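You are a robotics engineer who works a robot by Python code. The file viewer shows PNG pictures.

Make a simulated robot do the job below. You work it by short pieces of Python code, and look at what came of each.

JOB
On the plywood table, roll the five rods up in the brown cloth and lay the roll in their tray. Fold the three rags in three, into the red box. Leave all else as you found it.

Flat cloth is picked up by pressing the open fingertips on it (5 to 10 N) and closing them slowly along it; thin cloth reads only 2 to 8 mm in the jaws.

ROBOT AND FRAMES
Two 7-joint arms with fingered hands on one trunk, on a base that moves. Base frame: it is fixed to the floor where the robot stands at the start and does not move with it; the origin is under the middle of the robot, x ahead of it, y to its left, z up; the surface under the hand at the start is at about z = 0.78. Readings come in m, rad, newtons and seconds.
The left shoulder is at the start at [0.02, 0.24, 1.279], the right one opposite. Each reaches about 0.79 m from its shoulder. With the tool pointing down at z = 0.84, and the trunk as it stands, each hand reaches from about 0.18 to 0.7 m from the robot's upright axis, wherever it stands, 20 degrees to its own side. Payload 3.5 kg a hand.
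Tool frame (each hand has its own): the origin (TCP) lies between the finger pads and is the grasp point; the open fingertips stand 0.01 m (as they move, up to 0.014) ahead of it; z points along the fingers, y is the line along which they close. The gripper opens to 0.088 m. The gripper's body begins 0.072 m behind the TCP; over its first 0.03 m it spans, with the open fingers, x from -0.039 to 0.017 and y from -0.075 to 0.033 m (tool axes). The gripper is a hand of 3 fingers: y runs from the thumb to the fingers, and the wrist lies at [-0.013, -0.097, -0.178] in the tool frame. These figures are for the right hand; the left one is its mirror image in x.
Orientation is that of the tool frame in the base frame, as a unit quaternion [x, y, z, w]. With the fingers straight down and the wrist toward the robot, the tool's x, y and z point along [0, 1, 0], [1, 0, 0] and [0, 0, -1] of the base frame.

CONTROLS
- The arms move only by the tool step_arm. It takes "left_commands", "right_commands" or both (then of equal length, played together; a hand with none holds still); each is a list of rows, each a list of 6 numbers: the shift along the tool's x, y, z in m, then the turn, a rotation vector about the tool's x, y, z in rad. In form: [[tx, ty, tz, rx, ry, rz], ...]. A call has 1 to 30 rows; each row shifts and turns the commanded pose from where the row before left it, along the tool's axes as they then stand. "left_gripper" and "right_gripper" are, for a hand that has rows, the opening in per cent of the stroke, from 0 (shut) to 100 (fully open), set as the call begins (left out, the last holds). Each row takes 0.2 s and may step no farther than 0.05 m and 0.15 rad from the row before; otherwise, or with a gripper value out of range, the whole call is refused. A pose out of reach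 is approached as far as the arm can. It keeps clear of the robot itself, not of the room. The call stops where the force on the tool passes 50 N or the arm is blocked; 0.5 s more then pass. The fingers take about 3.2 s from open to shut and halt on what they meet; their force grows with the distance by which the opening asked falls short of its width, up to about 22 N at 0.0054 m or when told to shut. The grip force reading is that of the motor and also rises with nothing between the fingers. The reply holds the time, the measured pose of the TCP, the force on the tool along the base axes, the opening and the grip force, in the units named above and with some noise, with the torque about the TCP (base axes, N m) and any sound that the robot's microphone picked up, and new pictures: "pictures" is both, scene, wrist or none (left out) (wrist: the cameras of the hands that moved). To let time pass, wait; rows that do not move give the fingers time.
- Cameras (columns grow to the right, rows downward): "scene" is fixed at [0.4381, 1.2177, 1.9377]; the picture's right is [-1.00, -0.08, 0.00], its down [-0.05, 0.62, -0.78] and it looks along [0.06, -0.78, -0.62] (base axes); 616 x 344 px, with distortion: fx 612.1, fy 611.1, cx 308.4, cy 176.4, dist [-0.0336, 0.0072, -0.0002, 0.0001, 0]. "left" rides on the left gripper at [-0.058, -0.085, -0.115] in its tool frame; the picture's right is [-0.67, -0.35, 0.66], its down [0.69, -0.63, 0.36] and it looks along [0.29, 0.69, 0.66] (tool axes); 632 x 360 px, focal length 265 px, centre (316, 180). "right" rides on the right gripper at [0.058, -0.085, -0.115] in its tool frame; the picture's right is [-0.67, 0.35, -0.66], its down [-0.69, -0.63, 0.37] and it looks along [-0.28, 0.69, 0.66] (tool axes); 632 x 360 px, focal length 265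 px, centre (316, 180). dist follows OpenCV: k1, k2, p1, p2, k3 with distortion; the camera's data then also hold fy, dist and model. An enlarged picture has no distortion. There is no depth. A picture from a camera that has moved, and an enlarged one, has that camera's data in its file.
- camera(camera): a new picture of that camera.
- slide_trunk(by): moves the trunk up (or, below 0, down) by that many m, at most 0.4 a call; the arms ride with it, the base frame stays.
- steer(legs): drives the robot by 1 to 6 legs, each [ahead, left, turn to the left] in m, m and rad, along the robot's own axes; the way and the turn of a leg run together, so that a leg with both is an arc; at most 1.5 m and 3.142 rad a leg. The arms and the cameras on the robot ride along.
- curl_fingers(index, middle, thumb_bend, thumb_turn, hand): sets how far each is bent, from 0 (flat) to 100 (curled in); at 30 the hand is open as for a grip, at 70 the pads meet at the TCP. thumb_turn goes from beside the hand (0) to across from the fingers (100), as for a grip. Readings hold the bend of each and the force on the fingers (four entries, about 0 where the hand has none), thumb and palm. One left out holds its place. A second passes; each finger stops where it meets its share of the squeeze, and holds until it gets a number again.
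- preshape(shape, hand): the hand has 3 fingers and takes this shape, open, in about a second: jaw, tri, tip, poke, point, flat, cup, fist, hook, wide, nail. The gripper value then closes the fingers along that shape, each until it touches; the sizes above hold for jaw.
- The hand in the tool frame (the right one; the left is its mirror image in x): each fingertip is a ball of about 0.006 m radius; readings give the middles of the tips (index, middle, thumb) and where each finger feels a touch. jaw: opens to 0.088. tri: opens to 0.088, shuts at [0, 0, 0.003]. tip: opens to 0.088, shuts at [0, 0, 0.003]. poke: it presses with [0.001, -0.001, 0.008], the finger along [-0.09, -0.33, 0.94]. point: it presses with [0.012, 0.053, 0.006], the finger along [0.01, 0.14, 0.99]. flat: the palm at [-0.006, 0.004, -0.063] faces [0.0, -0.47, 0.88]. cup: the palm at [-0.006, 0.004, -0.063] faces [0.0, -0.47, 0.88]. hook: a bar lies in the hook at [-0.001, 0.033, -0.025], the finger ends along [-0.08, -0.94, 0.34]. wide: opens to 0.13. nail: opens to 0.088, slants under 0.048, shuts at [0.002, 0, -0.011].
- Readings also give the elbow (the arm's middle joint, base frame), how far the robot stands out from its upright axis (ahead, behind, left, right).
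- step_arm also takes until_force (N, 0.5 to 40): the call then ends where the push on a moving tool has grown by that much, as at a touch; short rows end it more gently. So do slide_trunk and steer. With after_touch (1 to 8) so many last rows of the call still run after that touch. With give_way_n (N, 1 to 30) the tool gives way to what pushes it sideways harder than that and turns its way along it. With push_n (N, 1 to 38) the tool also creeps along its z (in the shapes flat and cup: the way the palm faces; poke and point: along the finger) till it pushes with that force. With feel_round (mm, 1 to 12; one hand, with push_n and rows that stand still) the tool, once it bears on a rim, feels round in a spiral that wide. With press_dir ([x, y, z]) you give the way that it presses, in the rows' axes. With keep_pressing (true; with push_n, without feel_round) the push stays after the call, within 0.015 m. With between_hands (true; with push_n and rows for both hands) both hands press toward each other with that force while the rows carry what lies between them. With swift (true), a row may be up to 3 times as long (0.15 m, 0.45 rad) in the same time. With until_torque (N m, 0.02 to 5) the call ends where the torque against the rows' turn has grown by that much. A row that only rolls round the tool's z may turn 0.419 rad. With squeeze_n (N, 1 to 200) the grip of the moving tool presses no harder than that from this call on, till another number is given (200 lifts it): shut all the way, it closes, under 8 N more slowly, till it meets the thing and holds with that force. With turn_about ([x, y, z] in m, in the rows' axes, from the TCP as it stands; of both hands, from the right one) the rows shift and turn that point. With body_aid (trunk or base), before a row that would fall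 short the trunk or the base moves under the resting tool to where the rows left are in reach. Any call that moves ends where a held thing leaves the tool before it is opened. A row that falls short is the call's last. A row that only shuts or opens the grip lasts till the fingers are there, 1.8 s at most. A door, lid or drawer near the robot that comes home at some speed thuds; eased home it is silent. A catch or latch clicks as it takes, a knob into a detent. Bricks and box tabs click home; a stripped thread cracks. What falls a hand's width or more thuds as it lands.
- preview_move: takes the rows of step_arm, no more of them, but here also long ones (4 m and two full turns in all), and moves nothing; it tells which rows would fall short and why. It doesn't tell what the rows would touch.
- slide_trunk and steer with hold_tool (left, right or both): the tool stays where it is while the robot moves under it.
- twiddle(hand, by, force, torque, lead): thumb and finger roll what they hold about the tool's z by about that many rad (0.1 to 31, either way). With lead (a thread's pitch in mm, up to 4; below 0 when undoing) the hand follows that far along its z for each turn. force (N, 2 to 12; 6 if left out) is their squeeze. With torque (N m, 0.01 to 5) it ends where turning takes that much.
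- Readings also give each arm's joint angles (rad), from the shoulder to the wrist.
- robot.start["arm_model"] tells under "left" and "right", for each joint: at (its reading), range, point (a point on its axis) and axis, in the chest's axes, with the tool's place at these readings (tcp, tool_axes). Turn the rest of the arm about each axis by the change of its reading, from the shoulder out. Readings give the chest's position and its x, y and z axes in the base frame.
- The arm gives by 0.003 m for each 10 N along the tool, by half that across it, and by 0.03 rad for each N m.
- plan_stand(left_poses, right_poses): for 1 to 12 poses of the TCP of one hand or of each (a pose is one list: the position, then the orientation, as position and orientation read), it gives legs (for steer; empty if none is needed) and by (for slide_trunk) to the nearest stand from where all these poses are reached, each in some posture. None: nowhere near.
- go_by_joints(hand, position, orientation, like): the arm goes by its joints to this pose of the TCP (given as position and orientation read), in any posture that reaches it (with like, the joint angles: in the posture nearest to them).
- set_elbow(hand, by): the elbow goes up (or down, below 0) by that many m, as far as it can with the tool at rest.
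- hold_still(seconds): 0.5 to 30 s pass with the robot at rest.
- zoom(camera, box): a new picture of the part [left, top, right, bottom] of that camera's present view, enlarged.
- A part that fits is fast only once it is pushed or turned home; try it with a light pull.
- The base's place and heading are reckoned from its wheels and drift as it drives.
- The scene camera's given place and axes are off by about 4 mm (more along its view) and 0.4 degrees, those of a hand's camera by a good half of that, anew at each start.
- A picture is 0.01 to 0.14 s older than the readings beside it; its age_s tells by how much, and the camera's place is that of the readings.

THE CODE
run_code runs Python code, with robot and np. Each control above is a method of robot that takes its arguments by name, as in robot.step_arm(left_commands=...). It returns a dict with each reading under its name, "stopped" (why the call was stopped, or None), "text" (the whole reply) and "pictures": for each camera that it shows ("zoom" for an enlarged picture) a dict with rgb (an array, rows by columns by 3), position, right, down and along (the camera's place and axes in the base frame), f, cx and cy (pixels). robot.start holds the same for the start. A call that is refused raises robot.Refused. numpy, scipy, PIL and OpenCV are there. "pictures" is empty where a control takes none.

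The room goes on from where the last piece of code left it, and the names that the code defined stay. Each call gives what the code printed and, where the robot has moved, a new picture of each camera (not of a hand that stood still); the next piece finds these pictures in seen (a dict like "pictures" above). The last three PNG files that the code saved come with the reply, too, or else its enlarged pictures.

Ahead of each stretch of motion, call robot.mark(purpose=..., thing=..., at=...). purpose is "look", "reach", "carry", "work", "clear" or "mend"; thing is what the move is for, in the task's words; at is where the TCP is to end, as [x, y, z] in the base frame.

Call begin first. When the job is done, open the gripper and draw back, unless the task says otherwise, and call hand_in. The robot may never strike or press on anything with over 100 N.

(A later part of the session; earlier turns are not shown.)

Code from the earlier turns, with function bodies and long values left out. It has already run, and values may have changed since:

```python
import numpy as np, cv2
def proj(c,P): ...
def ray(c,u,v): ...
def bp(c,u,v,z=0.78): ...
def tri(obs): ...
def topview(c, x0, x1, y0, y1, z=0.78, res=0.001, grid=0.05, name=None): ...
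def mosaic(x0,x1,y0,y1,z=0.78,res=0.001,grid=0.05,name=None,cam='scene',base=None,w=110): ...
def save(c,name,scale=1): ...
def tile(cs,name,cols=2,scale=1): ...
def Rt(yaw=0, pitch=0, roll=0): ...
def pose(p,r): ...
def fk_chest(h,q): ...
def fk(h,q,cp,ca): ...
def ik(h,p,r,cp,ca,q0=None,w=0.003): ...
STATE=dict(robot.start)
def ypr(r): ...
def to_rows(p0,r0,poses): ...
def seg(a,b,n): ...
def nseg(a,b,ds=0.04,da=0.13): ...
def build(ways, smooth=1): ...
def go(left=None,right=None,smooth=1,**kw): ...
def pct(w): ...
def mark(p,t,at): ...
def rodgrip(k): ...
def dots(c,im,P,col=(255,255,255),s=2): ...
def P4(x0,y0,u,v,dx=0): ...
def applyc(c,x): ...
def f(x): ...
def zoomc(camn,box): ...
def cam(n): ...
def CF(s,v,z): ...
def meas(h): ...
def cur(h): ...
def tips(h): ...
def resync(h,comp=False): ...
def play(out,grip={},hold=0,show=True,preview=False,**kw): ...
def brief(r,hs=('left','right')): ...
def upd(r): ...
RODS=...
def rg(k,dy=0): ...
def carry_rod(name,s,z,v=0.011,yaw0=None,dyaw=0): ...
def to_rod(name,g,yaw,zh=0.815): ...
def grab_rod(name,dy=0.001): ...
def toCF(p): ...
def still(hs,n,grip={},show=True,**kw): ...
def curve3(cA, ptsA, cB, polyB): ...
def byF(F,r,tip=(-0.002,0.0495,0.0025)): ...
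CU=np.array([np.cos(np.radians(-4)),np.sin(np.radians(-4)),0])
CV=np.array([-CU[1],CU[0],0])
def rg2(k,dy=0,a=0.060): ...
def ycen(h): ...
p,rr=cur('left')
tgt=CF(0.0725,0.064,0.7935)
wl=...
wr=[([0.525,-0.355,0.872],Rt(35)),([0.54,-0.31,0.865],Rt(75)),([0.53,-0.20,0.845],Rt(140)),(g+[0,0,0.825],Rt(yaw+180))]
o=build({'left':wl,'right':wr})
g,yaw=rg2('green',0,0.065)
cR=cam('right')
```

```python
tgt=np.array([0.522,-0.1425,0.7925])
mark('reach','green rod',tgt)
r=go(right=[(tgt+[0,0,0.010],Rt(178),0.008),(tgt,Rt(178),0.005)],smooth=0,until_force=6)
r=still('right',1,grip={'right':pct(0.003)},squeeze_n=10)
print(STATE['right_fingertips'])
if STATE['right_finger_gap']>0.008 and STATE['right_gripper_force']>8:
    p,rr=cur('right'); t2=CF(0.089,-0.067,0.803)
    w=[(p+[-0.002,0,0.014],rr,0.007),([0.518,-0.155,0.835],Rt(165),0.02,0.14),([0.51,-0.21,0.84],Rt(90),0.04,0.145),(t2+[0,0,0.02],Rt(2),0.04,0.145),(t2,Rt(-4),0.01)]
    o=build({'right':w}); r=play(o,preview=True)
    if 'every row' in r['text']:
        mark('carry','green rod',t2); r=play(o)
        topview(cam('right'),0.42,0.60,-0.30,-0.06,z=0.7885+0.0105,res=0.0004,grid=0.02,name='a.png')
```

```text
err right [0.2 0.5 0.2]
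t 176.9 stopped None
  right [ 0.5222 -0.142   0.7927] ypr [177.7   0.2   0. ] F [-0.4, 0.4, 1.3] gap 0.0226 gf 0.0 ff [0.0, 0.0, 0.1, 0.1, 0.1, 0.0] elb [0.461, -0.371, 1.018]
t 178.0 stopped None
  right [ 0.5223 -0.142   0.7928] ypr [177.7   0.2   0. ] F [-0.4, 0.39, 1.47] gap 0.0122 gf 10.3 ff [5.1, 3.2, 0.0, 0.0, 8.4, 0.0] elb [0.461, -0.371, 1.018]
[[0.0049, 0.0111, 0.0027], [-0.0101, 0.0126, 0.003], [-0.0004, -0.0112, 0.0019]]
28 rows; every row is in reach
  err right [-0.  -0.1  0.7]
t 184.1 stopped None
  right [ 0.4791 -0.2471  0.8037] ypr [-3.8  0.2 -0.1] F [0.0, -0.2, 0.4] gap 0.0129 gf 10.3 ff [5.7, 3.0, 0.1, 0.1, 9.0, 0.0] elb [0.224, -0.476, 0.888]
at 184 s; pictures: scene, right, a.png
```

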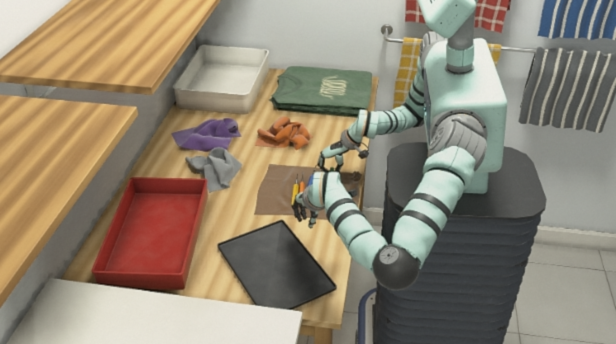

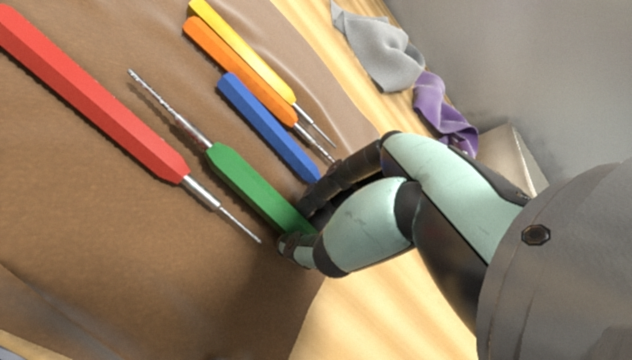

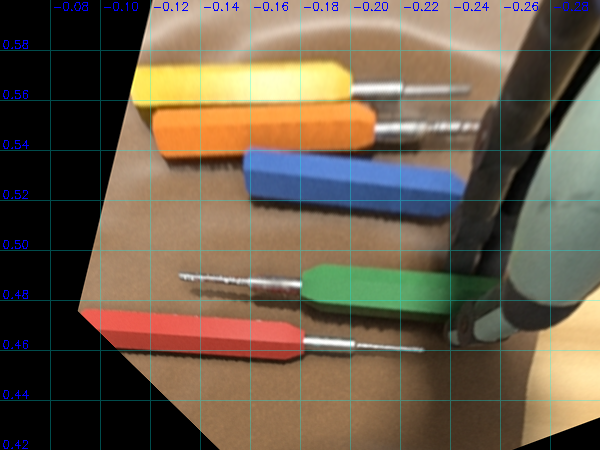

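```python
t2=CF(0.0865,-0.067,0.793)
mark('carry','green rod',t2)
r=go(right=[(t2,Rt(-4),0.005)])
r=still('right',1,grip={'right':pct(0.022)})
g=np.array([0.5405,-0.190,0]); n=np.array([0.995,-0.105,0])
mark('reach','blue rod',g-n*0.02+[0,0,0.7925])
w=[(t2+[0,0,0.022],Rt(-4),0.011),(g-n*0.008+[0,0,0.822],Rt(-6),0.025),(g-n*0.0075+[0,0,0.805],Rt(-6),0.009)]
r=go(right=w)
r=go(right=[(g-n*0.008+[0,0,0.799],Rt(-6),0.003),(g-n*0.020+[0,0,0.7925],Rt(-6),0.003)],smooth=0)
r=still('right',1,grip={'right':pct(0.003)},squeeze_n=10)
topview(cam('right'),0.42,0.60,-0.30,-0.06,z=0.7885,res=0.0004,grid=0.02,name='a.png');
```

```text
err right [0.6 0.5 1.3]
t 185.0 stopped None
  right [ 0.4772 -0.2464  0.7943] ypr [-3.8  0.2 -0.1] F [0.9, -0.3, 0.4] gap 0.0124 gf 9.8 ff [5.7, 2.9, 0.0, 0.1, 8.8, 0.0] elb [0.221, -0.479, 0.889]
t 186.1 stopped None
  right [ 0.4769 -0.2467  0.7936] ypr [-3.8  0.1 -0.1] F [0.45, -0.21, 0.9] gap 0.021 gf 0.1 ff [0.0, 0.0, 0.1, 0.0, 0.1, 0.0] elb [0.221, -0.479, 0.889]
  err right [0.3 0.2 0.4]
t 188.3 stopped None
  right [ 0.5333 -0.189   0.8054] ypr [-5.7  0.2 -0.1] F [-1.3, -0.3, 0.5] gap 0.0213 gf 0.1 ff [0.1, 0.0, 0.0, 0.1, 0.1, 0.0] elb [0.277, -0.41, 0.88]
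  err right [0.  0.7 1.2]
t 190.1 stopped None
  right [ 0.5206 -0.1872  0.7937] ypr [-5.7  0.3 -0.1] F [1.6, 0.6, -0.7] gap 0.0215 gf 0.0 ff [0.0, 0.0, 0.0, 0.0, 0.0, 0.1] elb [0.27, -0.416, 0.879]
t 191.7 stopped None
  right [ 0.5206 -0.1871  0.7935] ypr [-5.7  0.2 -0.1] F [1.65, 0.54, -0.54] gap 0.013 gf 9.7 ff [5.7, 2.9, 0.1, 0.0, 8.5, 0.0] elb [0.27, -0.416, 0.879]
at 192 s; pictures: scene, right, a.png
```

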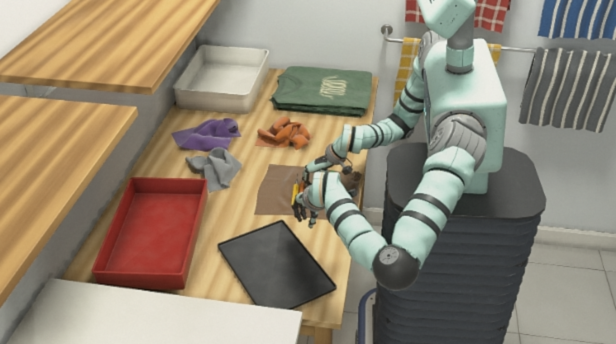

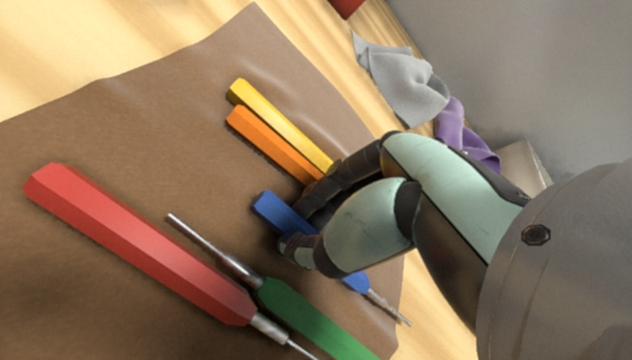

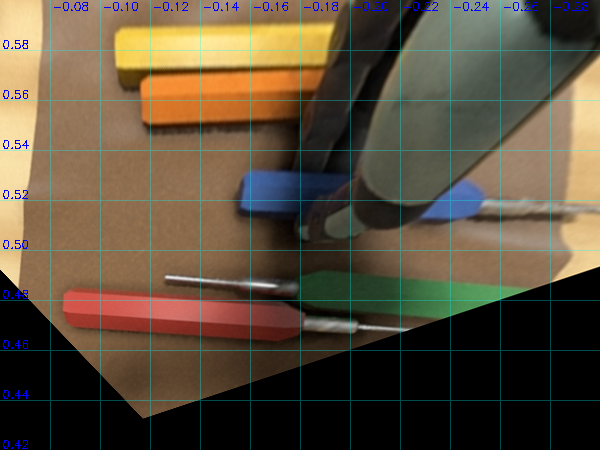

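```python
p,rr=cur('right'); t2=CF(0.1035,0.065,0.793)
mark('carry','blue rod',t2)
r=go(right=[(p+[0,0.002,0.014],rr,0.007),(t2+[0.002,-0.004,0.017],Rt(-7),0.02),(t2,Rt(-7),0.006)])
r=still('right',1,grip={'right':pct(0.0215)})
g=np.array([0.554,-0.148,0])
w=[(t2+[0,0,0.024],Rt(-6),0.012),([0.525,-0.15,0.835],Rt(85),0.04,0.145),(g+[0,0,0.825],Rt(178),0.04,0.145),(g+[0,0,0.814],Rt(182),0.01)]
o=build({'right':w}); r=play(o,preview=True)
if 'every row' in r['text']:
    mark('reach','orange rod',g+[0,0,0.814]); r=play(o)
    topview(cam('right'),0.42,0.60,-0.30,-0.06,z=0.7885,res=0.0004,grid=0.02,name='a.png'); print(tips('right'))
```

```text
err right [0.1 1.1 0.4]
t 194.2 stopped None
  right [ 0.5029 -0.1153  0.7934] ypr [-6.8  0.1 -0.2] F [1.4, -0.7, 0.9] gap 0.013 gf 10.0 ff [5.7, 3.0, 0.0, 0.0, 8.4, 0.0] elb [0.27, -0.351, 0.873]
t 195.5 stopped None
  right [ 0.5028 -0.1155  0.7934] ypr [-6.8  0.1 -0.2] F [1.28, -0.61, 0.56] gap 0.0216 gf 0.0 ff [0.1, 0.0, 0.1, 0.1, 0.0, 0.0] elb [0.27, -0.351, 0.873]
27 rows; every row is in reach
  err right [0.  1.8 0.4]
t 201.5 stopped None
  right [ 0.554  -0.1462  0.8144] ypr [-178.2    0.     0.2] F [0.0, -0.4, 0.4] gap 0.0222 gf 0.1 ff [0.0, 0.0, 0.1, 0.1, 0.0, 0.0] elb [0.476, -0.357, 1.044]
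[[ 0.5364 -0.1515  0.8113]
 [ 0.5382 -0.1376  0.8117]
 [ 0.5716 -0.1464  0.8121]]
at 202 s; pictures: scene, right, a.png
```

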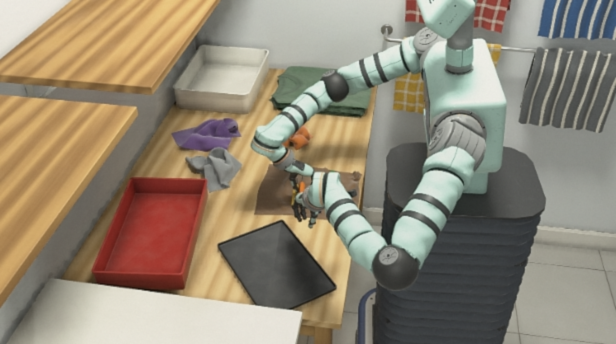

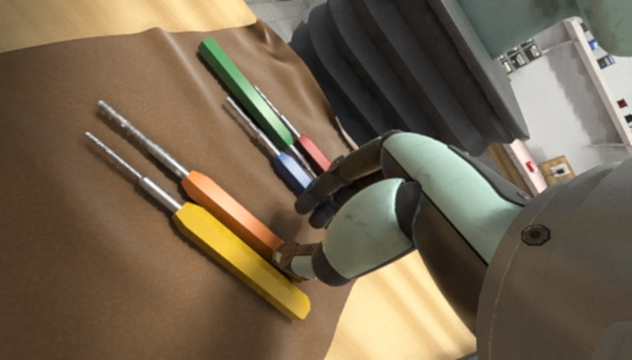

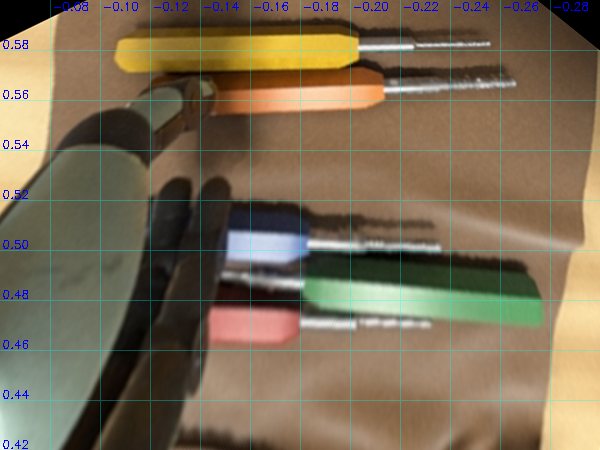

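```python
tgt=np.array([0.5525,-0.148,0.7925])
mark('reach','orange rod',tgt)
r=go(right=[([0.5538,-0.148,0.803],Rt(182),0.006),(tgt,Rt(182),0.004)],smooth=0,until_force=6)
r=still('right',1,grip={'right':pct(0.003)},squeeze_n=10)
cR=cam('right'); topview(cR,0.46,0.62,-0.30,-0.06,z=0.7885,res=0.0004,grid=0.02,name='b.png')
if STATE['right_finger_gap']>0.008 and STATE['right_gripper_force']>8 and meas('right')[0][2]<0.795:
    p,rr=cur('right'); t2=CF(0.1185,-0.064,0.803)
    w=[(p+[-0.002,0,0.014],rr,0.007),([0.548,-0.158,0.835],Rt(168),0.02,0.14),([0.535,-0.21,0.84],Rt(90),0.04,0.145),(t2+[0,0,0.02],Rt(2),0.04,0.145),(t2,Rt(-4),0.01)]
    o=build({'right':w}); r=play(o,preview=True)
    if 'every row' in r['text']:
        mark('carry','orange rod',t2); r=play(o)
        topview(cam('right'),0.44,0.60,-0.30,-0.06,z=0.7885+0.0105,res=0.0004,grid=0.02,name='a.png')
```

```text
err right [0.8 1.1 0.6]
t 202.9 stopped None
  right [ 0.5533 -0.1469  0.7931] ypr [-178.4   -0.     0. ] F [0.2, -0.6, 0.5] gap 0.0223 gf 0.0 ff [0.1, 0.1, 0.1, 0.0, 0.0, 0.1] elb [0.47, -0.351, 1.032]
t 204.4 stopped None
  right [ 0.5533 -0.147   0.7931] ypr [-178.4   -0.     0. ] F [0.16, -0.63, 0.64] gap 0.013 gf 10.0 ff [5.1, 2.9, 0.0, 0.0, 8.2, 0.0] elb [0.47, -0.351, 1.032]
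28 rows; every row is in reach
  err right [-0.2  0.3  1.2]
t 210.6 stopped None
  right [ 0.5085 -0.2458  0.8042] ypr [-4.1  0.3 -0.3] F [0.6, 0.2, 1.4] gap 0.0138 gf 9.7 ff [4.8, 3.2, 0.1, 0.0, 8.1, 0.0] elb [0.262, -0.483, 0.899]
at 211 s; pictures: scene, right, b.png, a.png
```

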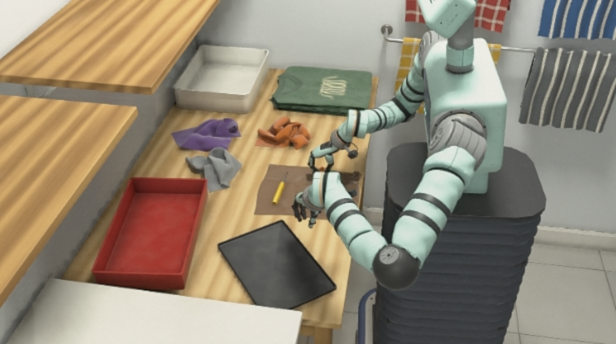

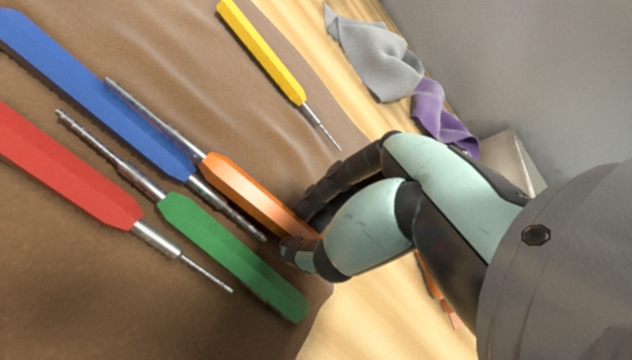

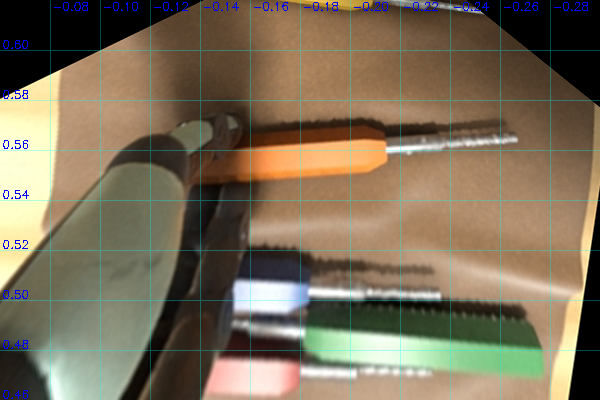

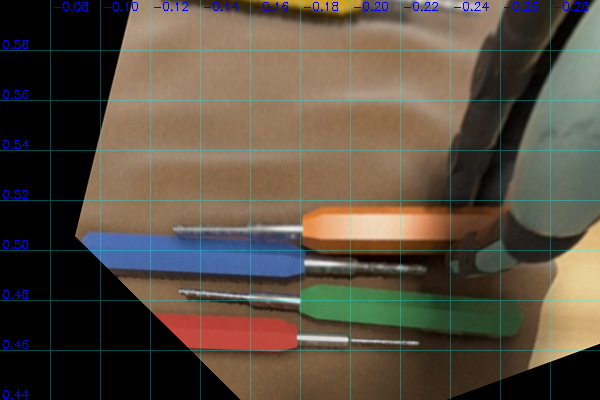

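```python
cR=cam('right'); RODS['yellow']=(bp(cR,340,150,0.7885)*[1,1,0],bp(cR,303,103,0.7885)*[1,1,0]); print(RODS['yellow'],rg2('yellow'))
t2=np.array([0.511,-0.246,0.793])
mark('carry','orange rod',t2)
r=go(right=[(t2+[0,0,0.008],Rt(-8),0.005),(t2,Rt(-8),0.004)],smooth=0)
r=still('right',1,grip={'right':pct(0.022)})
g,yaw=rg2('yellow',0,0.062)
resync('left')
wr=[(t2+[0,0,0.024],Rt(-7),0.012),([0.49,-0.28,0.845],Rt(5)),([0.45,-0.30,0.85],Rt(15,-5))]
wl=[([0.545,0.02,0.862],Rt(-45)),(g+[-0.01,0.04,0.845],Rt(-20),0.035),(g+[0,0,0.815],Rt(yaw),0.02)]
o=build({'left':wl,'right':wr}); r=play(o,preview=True)
if 'every row' in r['text']:
    mark('reach','yellow rod',wl[-1][0]); r=play(o,grip={'left':pct(0.026)})
    a=topview(cam('right'),0.36,0.66,-0.32,-0.04,z=0.7885,res=0.0005,grid=0.02); b=topview(cam('left'),0.36,0.66,-0.32,-0.04,z=0.7885,res=0.0005,grid=0.02); tile([b,a],'a.png')
```

```text
(array([ 0.6104, -0.2584,  0.    ]), array([ 0.6193, -0.2079,  0.    ])) (array([ 0.6297, -0.1488,  0.    ]), np.float64(-9.979930974706406))
  err right [-0.2  0.   1.3]
t 211.6 stopped None
  right [ 0.5108 -0.246   0.7943] ypr [-8.   0.  -0.3] F [0.9, 0.3, 1.5] gap 0.0138 gf 9.6 ff [4.8, 3.2, 0.0, 0.1, 7.9, 0.1] elb [0.257, -0.474, 0.893]
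t 213.0 stopped None
  right [ 0.5107 -0.2455  0.794 ] ypr [-8.   0.  -0.2] F [0.66, 0.3, 1.14] gap 0.0217 gf 0.1 ff [0.0, 0.0, 0.0, 0.1, 0.0, 0.0] elb [0.257, -0.473, 0.893]
10 rows; right hand would fall short: row 10 (row 10: joint 4 at its end (1 is at the shoulder); short by 0.012 m and 0.052 rad; the last pose is in reach with the trunk moved by 0.05 m; with body_aid the robot looks for a place from which the rows are in reach)
left fingertips at the last pose, as now bent (base frame): [[0.645, -0.154, 0.811], [0.649, -0.14, 0.812], [0.614, -0.144, 0.812]]
right fingertips at the last pose, as now bent (base frame): [[0.464, -0.29, 0.847], [0.468, -0.305, 0.847], [0.434, -0.304, 0.851]]
at 213 s; pictures: scene, right
```

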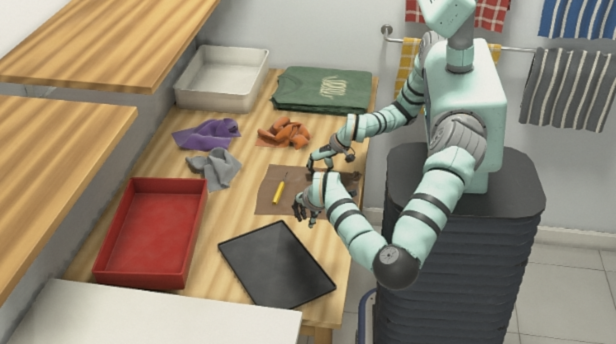

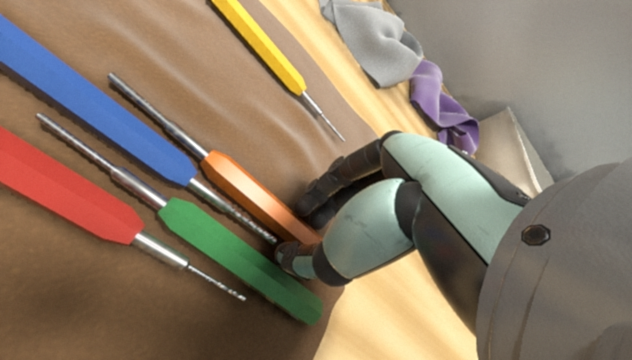

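```python
wr=[(t2+[0,0,0.024],Rt(-7,-1),0.012),([0.48,-0.275,0.84],Rt(5,-8)),([0.44,-0.285,0.835],Rt(15,-18))]
o=build({'left':wl,'right':wr}); r=play(o,preview=True)
if 'every row' in r['text']:
    mark('reach','yellow rod',wl[-1][0]); r=play(o,grip={'left':pct(0.026)})
    a=topview(cam('right'),0.36,0.66,-0.32,-0.04,z=0.7885,res=0.0005,grid=0.02); b=topview(cam('left'),0.36,0.66,-0.32,-0.04,z=0.7885,res=0.0005,grid=0.02); tile([b,a],'a.png')
```

```text
10 rows; every row is in reach
  err left [-0.1  0.6  0.1]
  err right [0.5 0.9 0.8]
t 216.2 stopped None
  left [ 0.63   -0.1462  0.8151] ypr [-10.   -0.3   0.1] F [-0.1, 0.0, 1.2] gap 0.0225 gf 0.0 ff [0.0, 0.1, 0.1, 0.1, 0.0, 0.0] elb [0.42, 0.144, 0.964]
  right [ 0.4405 -0.2841  0.8358] ypr [ 14.8 -18.   -0.4] F [-1.3, -0.5, 0.7] gap 0.0225 gf 0.1 ff [0.1, 0.0, 0.0, 0.1, 0.0, 0.0] elb [0.253, -0.514, 0.912]
at 216 s; pictures: scene, right, left, a.png
```

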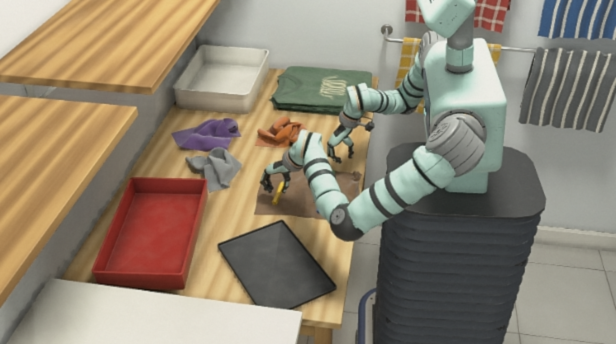

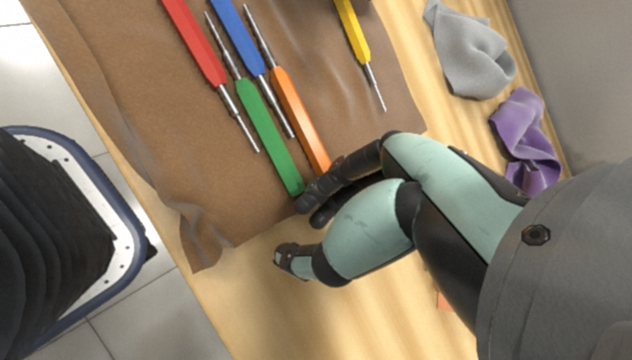

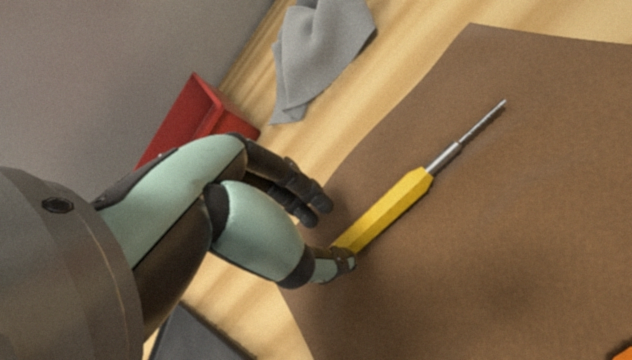

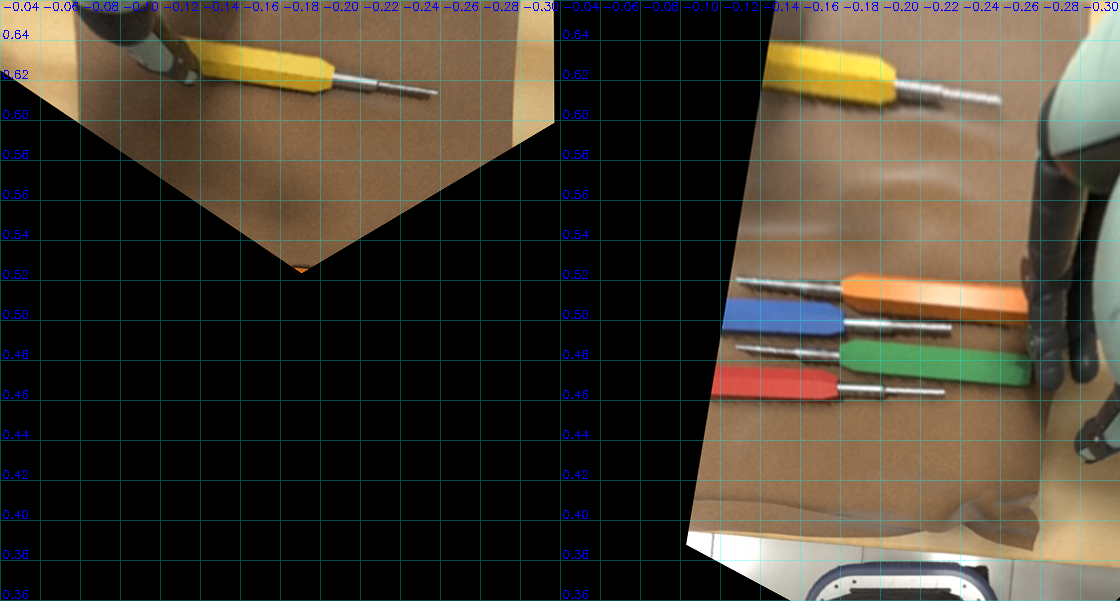

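```python
tgt=np.array([0.631,-0.143,0.7928])
mark('reach','yellow rod',tgt)
r=go(left=[(tgt+[0,0,0.01],Rt(-9),0.008),(tgt,Rt(-9),0.005)],smooth=0)
r=still('left',1,grip={'left':pct(0.003)},squeeze_n=10)
assert STATE['left_finger_gap']>0.008
p,rr=cur('left'); t2=CF(0.1355,0.064,0.793)
mark('carry','yellow rod',t2)
r=go(left=[(p+[-0.002,0,0.014],rr,0.007),(t2+[0.008,-0.002,0.017],Rt(-4),0.025),(t2,Rt(-4),0.006)])
r=still('left',1,grip={'left':pct(0.0225)})
p,rr=cur('left')
wl=[(p+[0,0,0.024],rr,0.012),([0.47,-0.085,0.84],Rt(-12,-6),0.025),([0.425,-0.075,0.825],Rt(-18,-12),0.02)]
wr=[(cur('right')[0],cur('right')[1]),([0.43,-0.275,0.83],Rt(12,-16)),([0.412,-0.262,0.825],Rt(10,-14))]
o=build({'left':wl,'right':wr}); r=play(o,preview=True)
if 'every row' in r['text']:
    mark('reach','brown cloth',wl[-1][0]); r=play(o,grip={'left':pct(0.028),'right':pct(0.028)})
    a=topview(cam('right'),0.36,0.60,-0.32,-0.03,z=0.785,res=0.0005,grid=0.02); b=topview(cam('left'),0.36,0.60,-0.32,-0.03,z=0.785,res=0.0005,grid=0.02); tile([b,a],'a.png')
```

```text
err left [ 0.6  0.9 -0.5]
t 217.4 stopped None
  left [ 0.6316 -0.1421  0.7923] ypr [-9.1  0.   0.4] F [-0.3, 0.2, 1.6] gap 0.0225 gf 0.1 ff [0.0, 0.0, 0.0, 0.0, 0.0, 0.1] elb [0.416, 0.147, 0.96]
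t 218.7 stopped None
  left [ 0.6315 -0.1421  0.7924] ypr [-9.1  0.   0.4] F [-0.23, 0.25, 1.69] gap 0.0099 gf 10.2 ff [7.2, 3.5, 0.0, 0.1, 10.6, 0.0] elb [0.416, 0.147, 0.96]
  err left [-0.1  0.4  0. ]
t 221.3 stopped None
  left [ 0.5345 -0.1192  0.793 ] ypr [-3.9  0.1 -0.1] F [-0.4, -0.6, 0.7] gap 0.0095 gf 9.9 ff [7.5, 3.1, 0.0, 0.1, 10.6, 0.0] elb [0.357, 0.171, 0.917]
t 222.5 stopped None
  left [ 0.5346 -0.1193  0.7932] ypr [-3.9  0.  -0.2] F [-0.44, -0.61, 0.77] gap 0.0195 gf 0.0 ff [0.1, 0.0, 0.1, 0.0, 0.0, 0.0] elb [0.357, 0.171, 0.917]
9 rows; every row is in reach
  err left [-0.7  0.5 -0.1]
  err right [-0.2  1.4  2. ]
t 225.0 stopped None
  left [ 0.4243 -0.0745  0.8249] ypr [-18.1 -12.1   0.1] F [0.8, -1.1, 1.6] gap 0.0238 gf 0.0 ff [0.0, 0.1, 0.1, 0.1, 0.0, 0.0] elb [0.309, 0.208, 0.901]
  right [ 0.4118 -0.2606  0.827 ] ypr [  9.9 -14.    0.2] F [0.4, -0.2, 1.2] gap 0.0278 gf 0.0 ff [0.0, 0.1, 0.0, 0.1, 0.0, 0.0] elb [0.221, -0.498, 0.898]
at 225 s; pictures: scene, right, left, a.png
```

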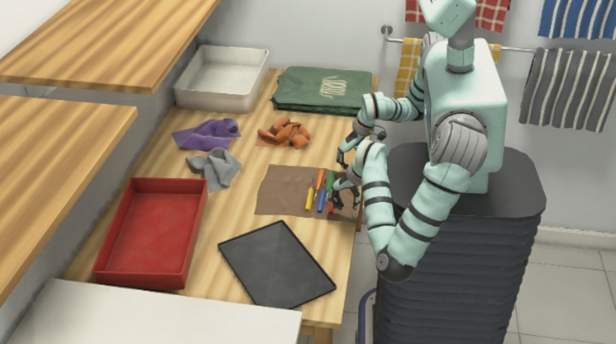

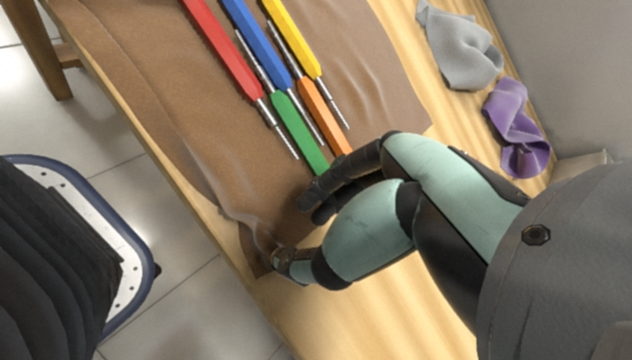

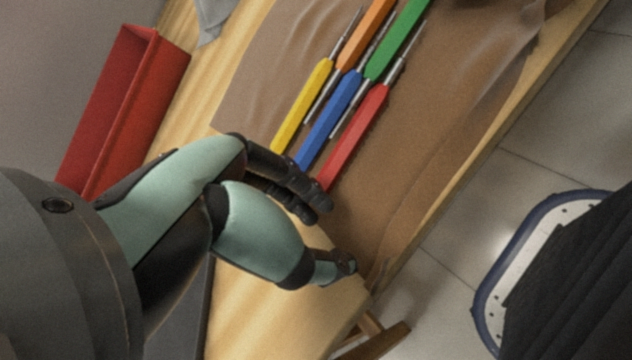

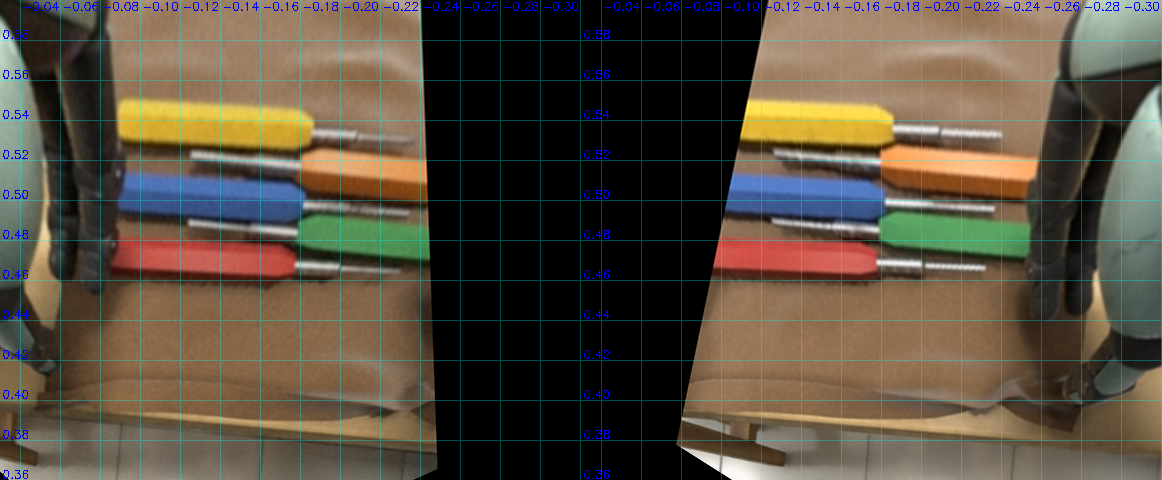

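```python
resync('left');resync('right')
tl=np.array([0.4215,-0.073,0.7925]); tr_=np.array([0.411,-0.257,0.793])
wl=[(tl+[0,0,0.012],Rt(-12,-3),0.01),(tl,Rt(-11,-1.5),0.005)]
wr=[(tr_+[0,0,0.012],Rt(4,-4),0.01),(tr_,Rt(3,-2),0.005)]
o=build({'left':wl,'right':wr}); r=play(o,preview=True)
if 'every row' in r['text']:
    mark('reach','brown cloth',tl); r=play(o)
    r=still(['left','right'],3,push_n=4)
    r=still(['left','right'],8,grip={'left':0,'right':0},push_n=4,squeeze_n=12)
    print(STATE['left_fingertips'],STATE['right_fingertips'])
```

```text
6 rows; every row is in reach
  err left [ 0.8 -0.5  0.2]
  err right [ 0.5 -0.7 -0.2]
t 226.5 stopped None
  left [ 0.4223 -0.0735  0.7927] ypr [-10.6  -1.5  -0.2] F [0.2, -0.5, 1.4] gap 0.0238 gf 0.1 ff [0.1, 0.1, 0.1, 0.0, 0.0, 0.0] elb [0.29, 0.232, 0.902]
  right [ 0.4115 -0.2577  0.7928] ypr [ 2.9 -2.  -0.3] F [-0.9, 0.1, 0.1] gap 0.0279 gf 0.0 ff [0.1, 0.0, 0.0, 0.0, 0.0, 0.1] elb [0.187, -0.519, 0.907]
t 227.5 stopped None
  left [ 0.422  -0.0733  0.7912] ypr [-10.6  -1.5  -0.2] F [0.26, -0.91, 1.38] gap 0.0238 gf 0.2 ff [0.0, 0.0, 0.0, 0.0, 0.0, 0.0] elb [0.29, 0.232, 0.902]
  right [ 0.4115 -0.2572  0.7907] ypr [ 2.9 -1.9 -0.2] F [-0.74, -0.02, 2.62] gap 0.0286 gf 0.1 ff [0.0, 0.0, 0.1, 0.0, 0.0, 0.0] elb [0.187, -0.52, 0.908]
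t 231.8 stopped None
  left [ 0.422  -0.0733  0.7915] ypr [-10.6  -1.4  -0.2] F [-0.54, -0.73, 4.2] gap 0.0 gf 12.5 ff [0.0, 0.0, 0.0, 0.0, 0.0, 0.0] elb [0.289, 0.232, 0.902]
  right [ 0.4116 -0.2573  0.791 ] ypr [ 2.9 -2.  -0.2] F [0.52, -0.3, 3.81] gap 0.0 gf 11.7 ff [0.0, 0.0, 0.0, 0.0, 0.0, 0.1] elb [0.187, -0.519, 0.908]
[[-0.0055, 0.0003, 0.0031], [0.0083, 0.0017, 0.0051], [0.0027, 0.0004, 0.003]] [[0.0087, 0.001, 0.003], [-0.01, 0.0022, 0.0038], [-0.0015, -0.0059, 0.0027]]
at 232 s; pictures: scene, right, left
```

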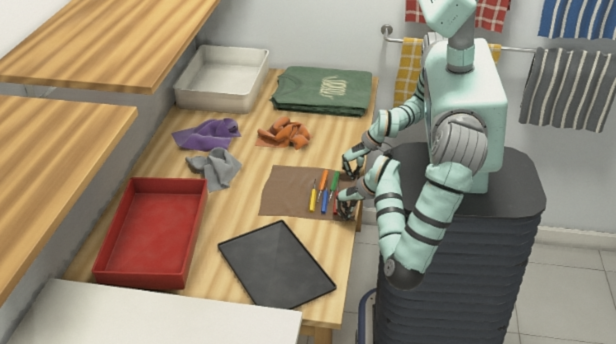

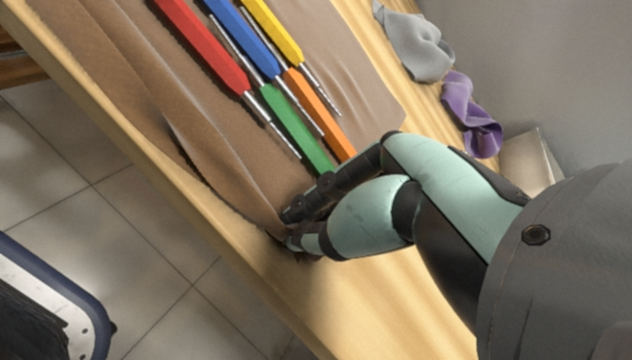

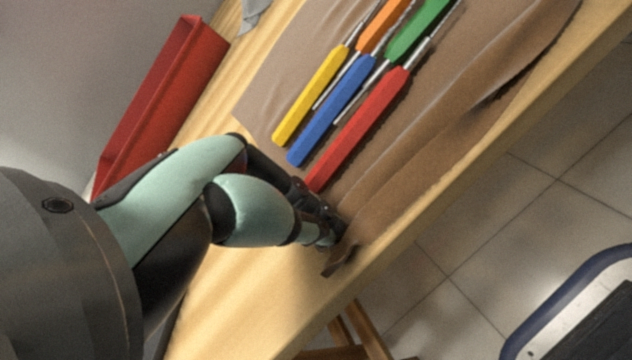

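```python
pl,pr=meas('left')[0],meas('right')[0]
U=CU;V=CV
path=[(0.002,0.803,-3,0.001),(0.012,0.817,-7,0.002),(0.04,0.829,-15,0.003),(0.075,0.828,-26,0.003),(0.10,0.820,-33,0.003),(0.112,0.813,-36,0.003)]
wl=[(np.r_[(pl+U*d-V*e)[:2],z],Rt(-10.5,pt),0.009) for d,z,pt,e in path]
wr=[(np.r_[(pr+U*d+V*e)[:2],z],Rt(3,pt),0.009) for d,z,pt,e in path]
o=build({'left':wl,'right':wr}); r=play(o,preview=True)
if 'every row' in r['text']:
    mark('work','brown cloth',wl[-1][0])
    r=play(o)
    a=topview(cam('right'),0.42,0.70,-0.32,-0.03,z=0.792,res=0.0005,grid=0.02); b=topview(cam('left'),0.42,0.70,-0.32,-0.03,z=0.792,res=0.0005,grid=0.02); tile([b,a],'a.png')
```

```text
17 rows; every row is in reach
  err left [ 0.4 -0.6  0.1]
  err right [0.1 0.  0.6]
t 235.9 stopped None
  left [ 0.5339 -0.0847  0.8131] ypr [-11.  -36.   -0.1] F [-3.0, -0.8, 0.3] gap 0.0 gf 11.8 ff [0.0, 0.0, 0.0, 0.0, 0.0, 0.0] elb [0.4, 0.153, 0.946]
  right [ 0.5236 -0.2621  0.8136] ypr [  3.1 -35.8  -0.2] F [-1.2, -0.1, 1.7] gap 0.0 gf 12.6 ff [0.0, 0.0, 0.0, 0.0, 0.0, 0.0] elb [0.344, -0.45, 0.919]
at 236 s; pictures: scene, right, left, a.png
```

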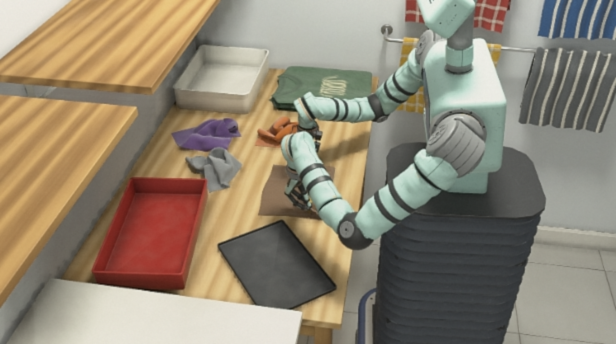

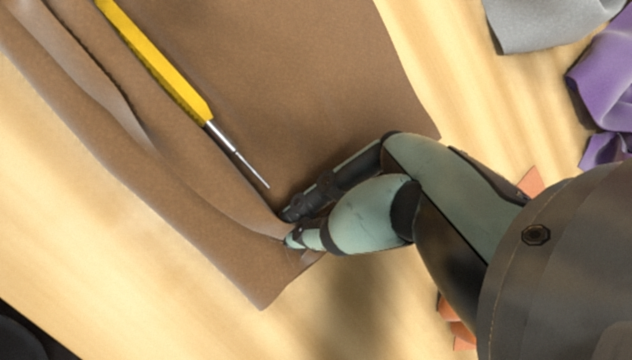

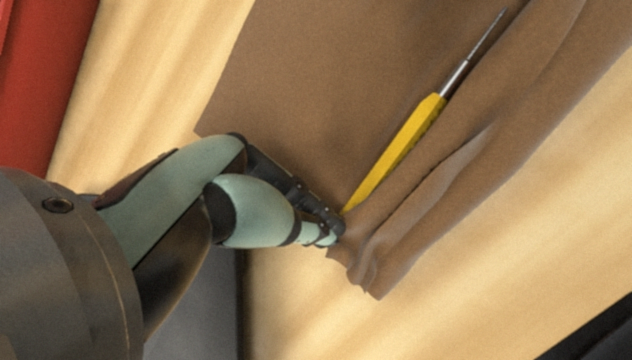

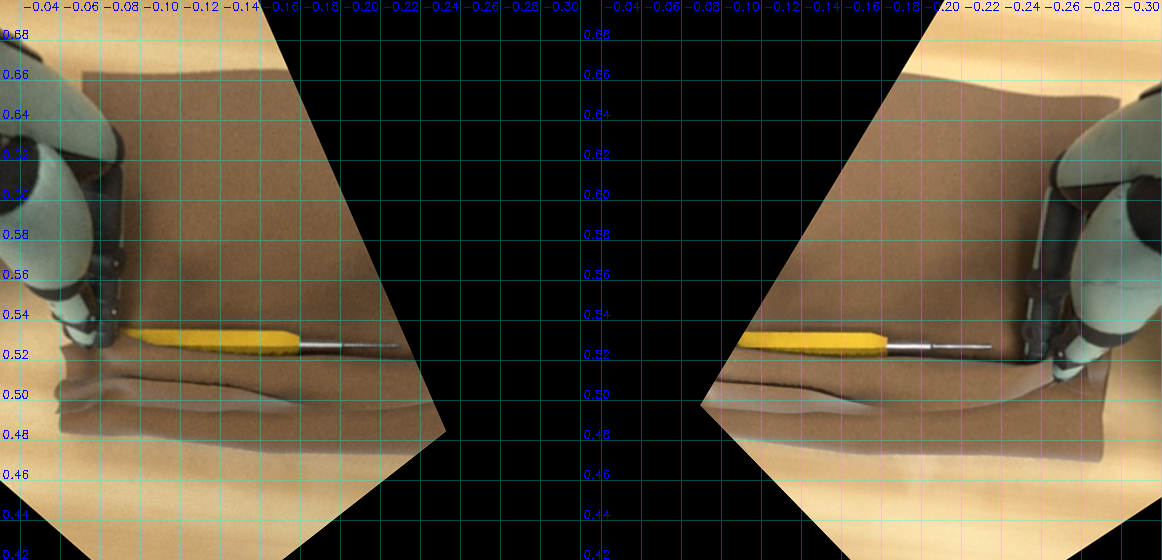

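```python
mark('work','brown cloth',[0.49,-0.10,0.83])
r=still(['left','right'],1,grip={'left':pct(0.018),'right':pct(0.018)})
pl,rl=cur('left');pr,rr=cur('right')
wl=[(pl+[0.008,0,0.016],Rt(-11,-33),0.008),(np.array([0.515,-0.088,0.842]),Rt(-12,-20),0.012),(np.array([0.485,-0.09,0.832]),Rt(-14,-8),0.015)]
wr=[(pr+[0.008,0,0.016],Rt(3,-33),0.008),(np.array([0.505,-0.260,0.842]),Rt(4,-20),0.012),(np.array([0.475,-0.258,0.832]),Rt(6,-8),0.015)]
o=build({'left':wl,'right':wr}); r=play(o,preview=True)
if 'every row' in r['text']:
    r=play(o)
    zl=zoomc('left',[300,60,520,300]); zr=zoomc('right',[110,60,330,300]); d=zoomc('scene',[275,160,355,225]); tile([zl,zr,d],'a.png')
```

```text
t 237.6 stopped None
  left [ 0.5336 -0.0846  0.8133] ypr [-11.  -35.8  -0.1] F [-2.33, -0.74, 0.21] gap 0.0184 gf 0.0 ff [0.0, 0.0, 0.0, 0.1, 0.0, 0.0] elb [0.4, 0.153, 0.945]
  right [ 0.5232 -0.2619  0.8138] ypr [  3.1 -35.8  -0.2] F [-1.19, -0.29, 1.14] gap 0.0195 gf 0.1 ff [0.0, 0.0, 0.0, 0.0, 0.0, 0.0] elb [0.343, -0.45, 0.919]
9 rows; every row is in reach
  err left [ 0.9 -0.9  0.9]
  err right [ 0.5 -0.2  0.7]
t 240.0 stopped None
  left [ 0.4859 -0.0909  0.8329] ypr [-14.2  -8.1  -0.1] F [0.5, -0.7, 0.4] gap 0.0187 gf 0.0 ff [0.1, 0.1, 0.0, 0.0, 0.0, 0.1] elb [0.346, 0.196, 0.915]
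  right [ 0.4755 -0.2582  0.8327] ypr [ 6.3 -7.7  0. ] F [0.5, 0.1, 0.3] gap 0.0196 gf 0.0 ff [0.1, 0.0, 0.0, 0.1, 0.0, 0.0] elb [0.27, -0.507, 0.913]
at 240 s; pictures: scene, right, left, a.png
```

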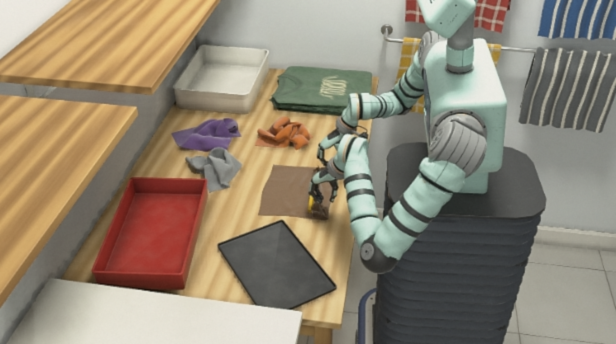

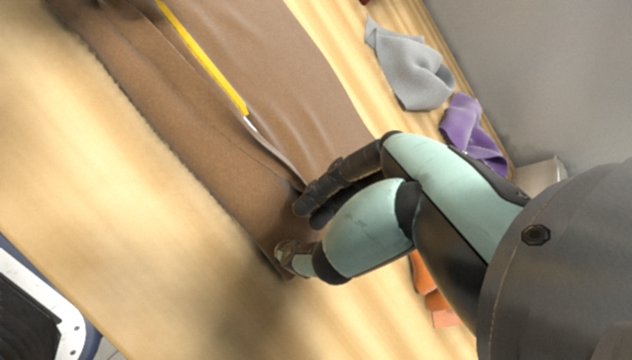

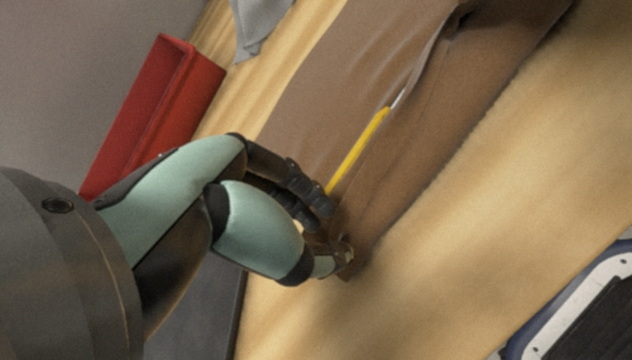

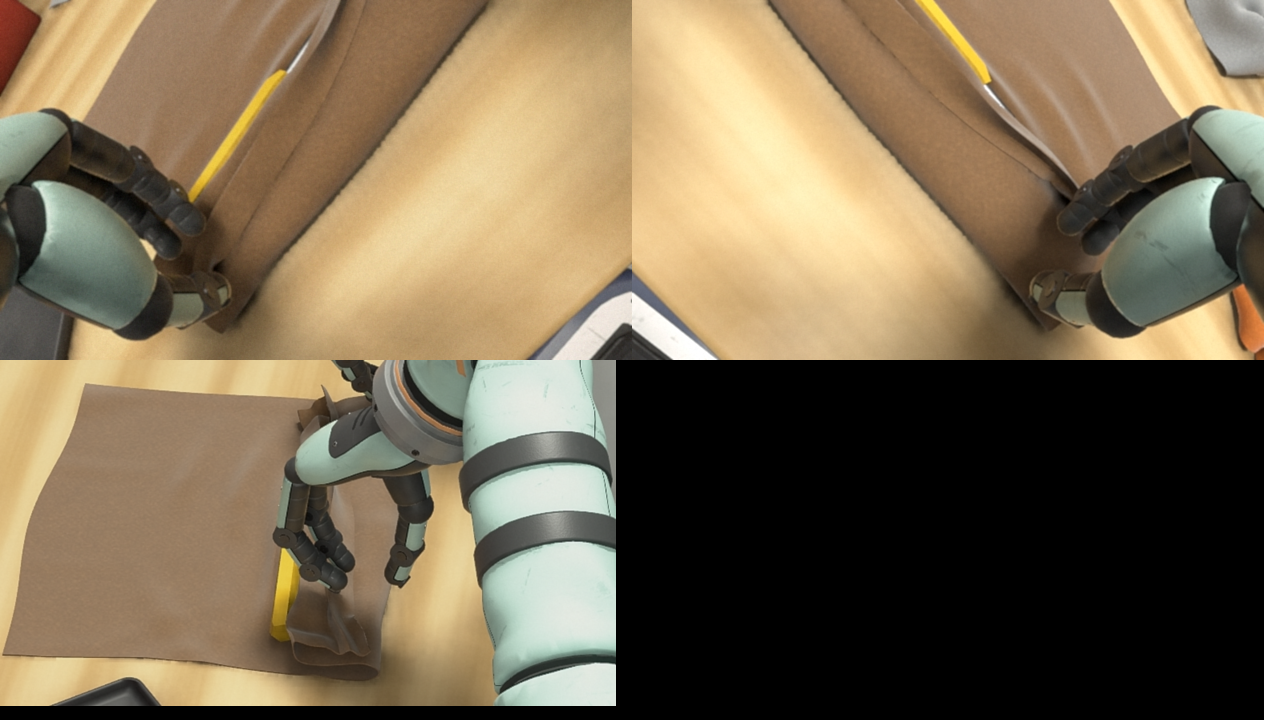

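```python
z1=zoomc('scene',[298,195,338,222]); z2=zoomc('scene',[300,160,340,185]); z3=zoomc('left',[400,0,520,90]); z4=zoomc('right',[90,0,210,80]); z5=zoomc('left',[320,110,440,270]); z6=zoomc('right',[200,110,330,250]); tile([z1,z2,z3,z4,z5,z6],'a.png')
```

```text
at 240 s; pictures: a.png
```

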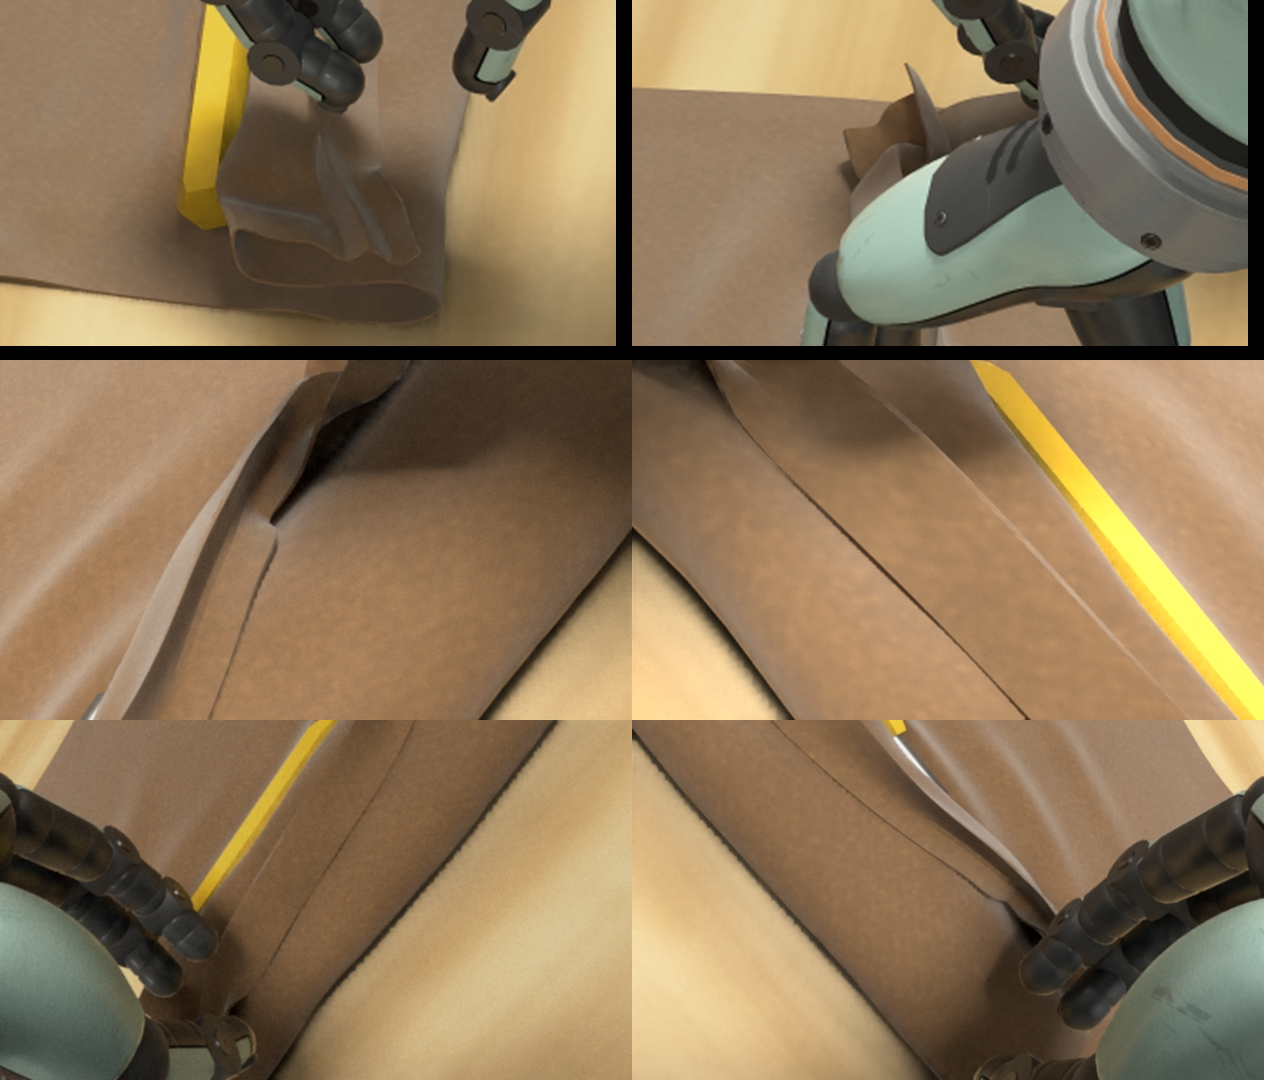

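```python
def bpy(c,u,v,y):
    d=ray(c,u,v); return c['position']+d*(y-c['position'][1])/d[1]
print('base edge',bp(z1,300,317,0.781),bp(z1,400,322,0.781))
yl=bp(z1,400,322,0.781)[1]
for nm,uv in (('corner',(420,255)),('leg',(350,260)),('leg2',(290,240)),('crest',(237,232)),('top layer',(350,286)),('rear',(442,305))): print(nm,bpy(z1,*uv,yl-0.002))
print('kink',tri([(z1,382,170),(z4,78,8)]),bp(z1,382,170,0.797))
print('tab',bp(z2,700-632,92,0.781),[bpy(z2,907-632,64,y) for y in (-0.27,-0.28,-0.29)],[bpy(z2,845-632,130,y) for y in (-0.27,-0.28,-0.29)])
z7=zoomc('left',[420,0,520,50]); z8=zoomc('right',[270,170,370,290]); z9=zoomc('left',[290,200,390,300]); tile([z7,z8,z9],'a.png')
```

```text
base edge [ 0.507  -0.0586  0.781 ] [ 0.4851 -0.0588  0.781 ]
corner [ 0.4812 -0.0608  0.7991]
leg [ 0.4964 -0.0608  0.7965]
leg2 [ 0.5096 -0.0608  0.8014]
crest [ 0.5212 -0.0608  0.8028]
top layer [ 0.4963 -0.0608  0.7889]
rear [ 0.476  -0.0608  0.7849]
kink (array([ 0.4918, -0.0886,  0.7993]), [np.float64(0.0008), np.float64(0.0008)]) [ 0.4912 -0.0907  0.797 ]
tab [ 0.5694 -0.3014  0.781 ] [array([ 0.5211, -0.27  ,  0.8156]), array([ 0.5216, -0.28  ,  0.808 ]), array([ 0.5222, -0.29  ,  0.8005])] [array([ 0.5345, -0.27  ,  0.7964]), array([ 0.5352, -0.28  ,  0.7888]), array([ 0.5358, -0.29  ,  0.7811])]
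at 240 s; pictures: a.png
```

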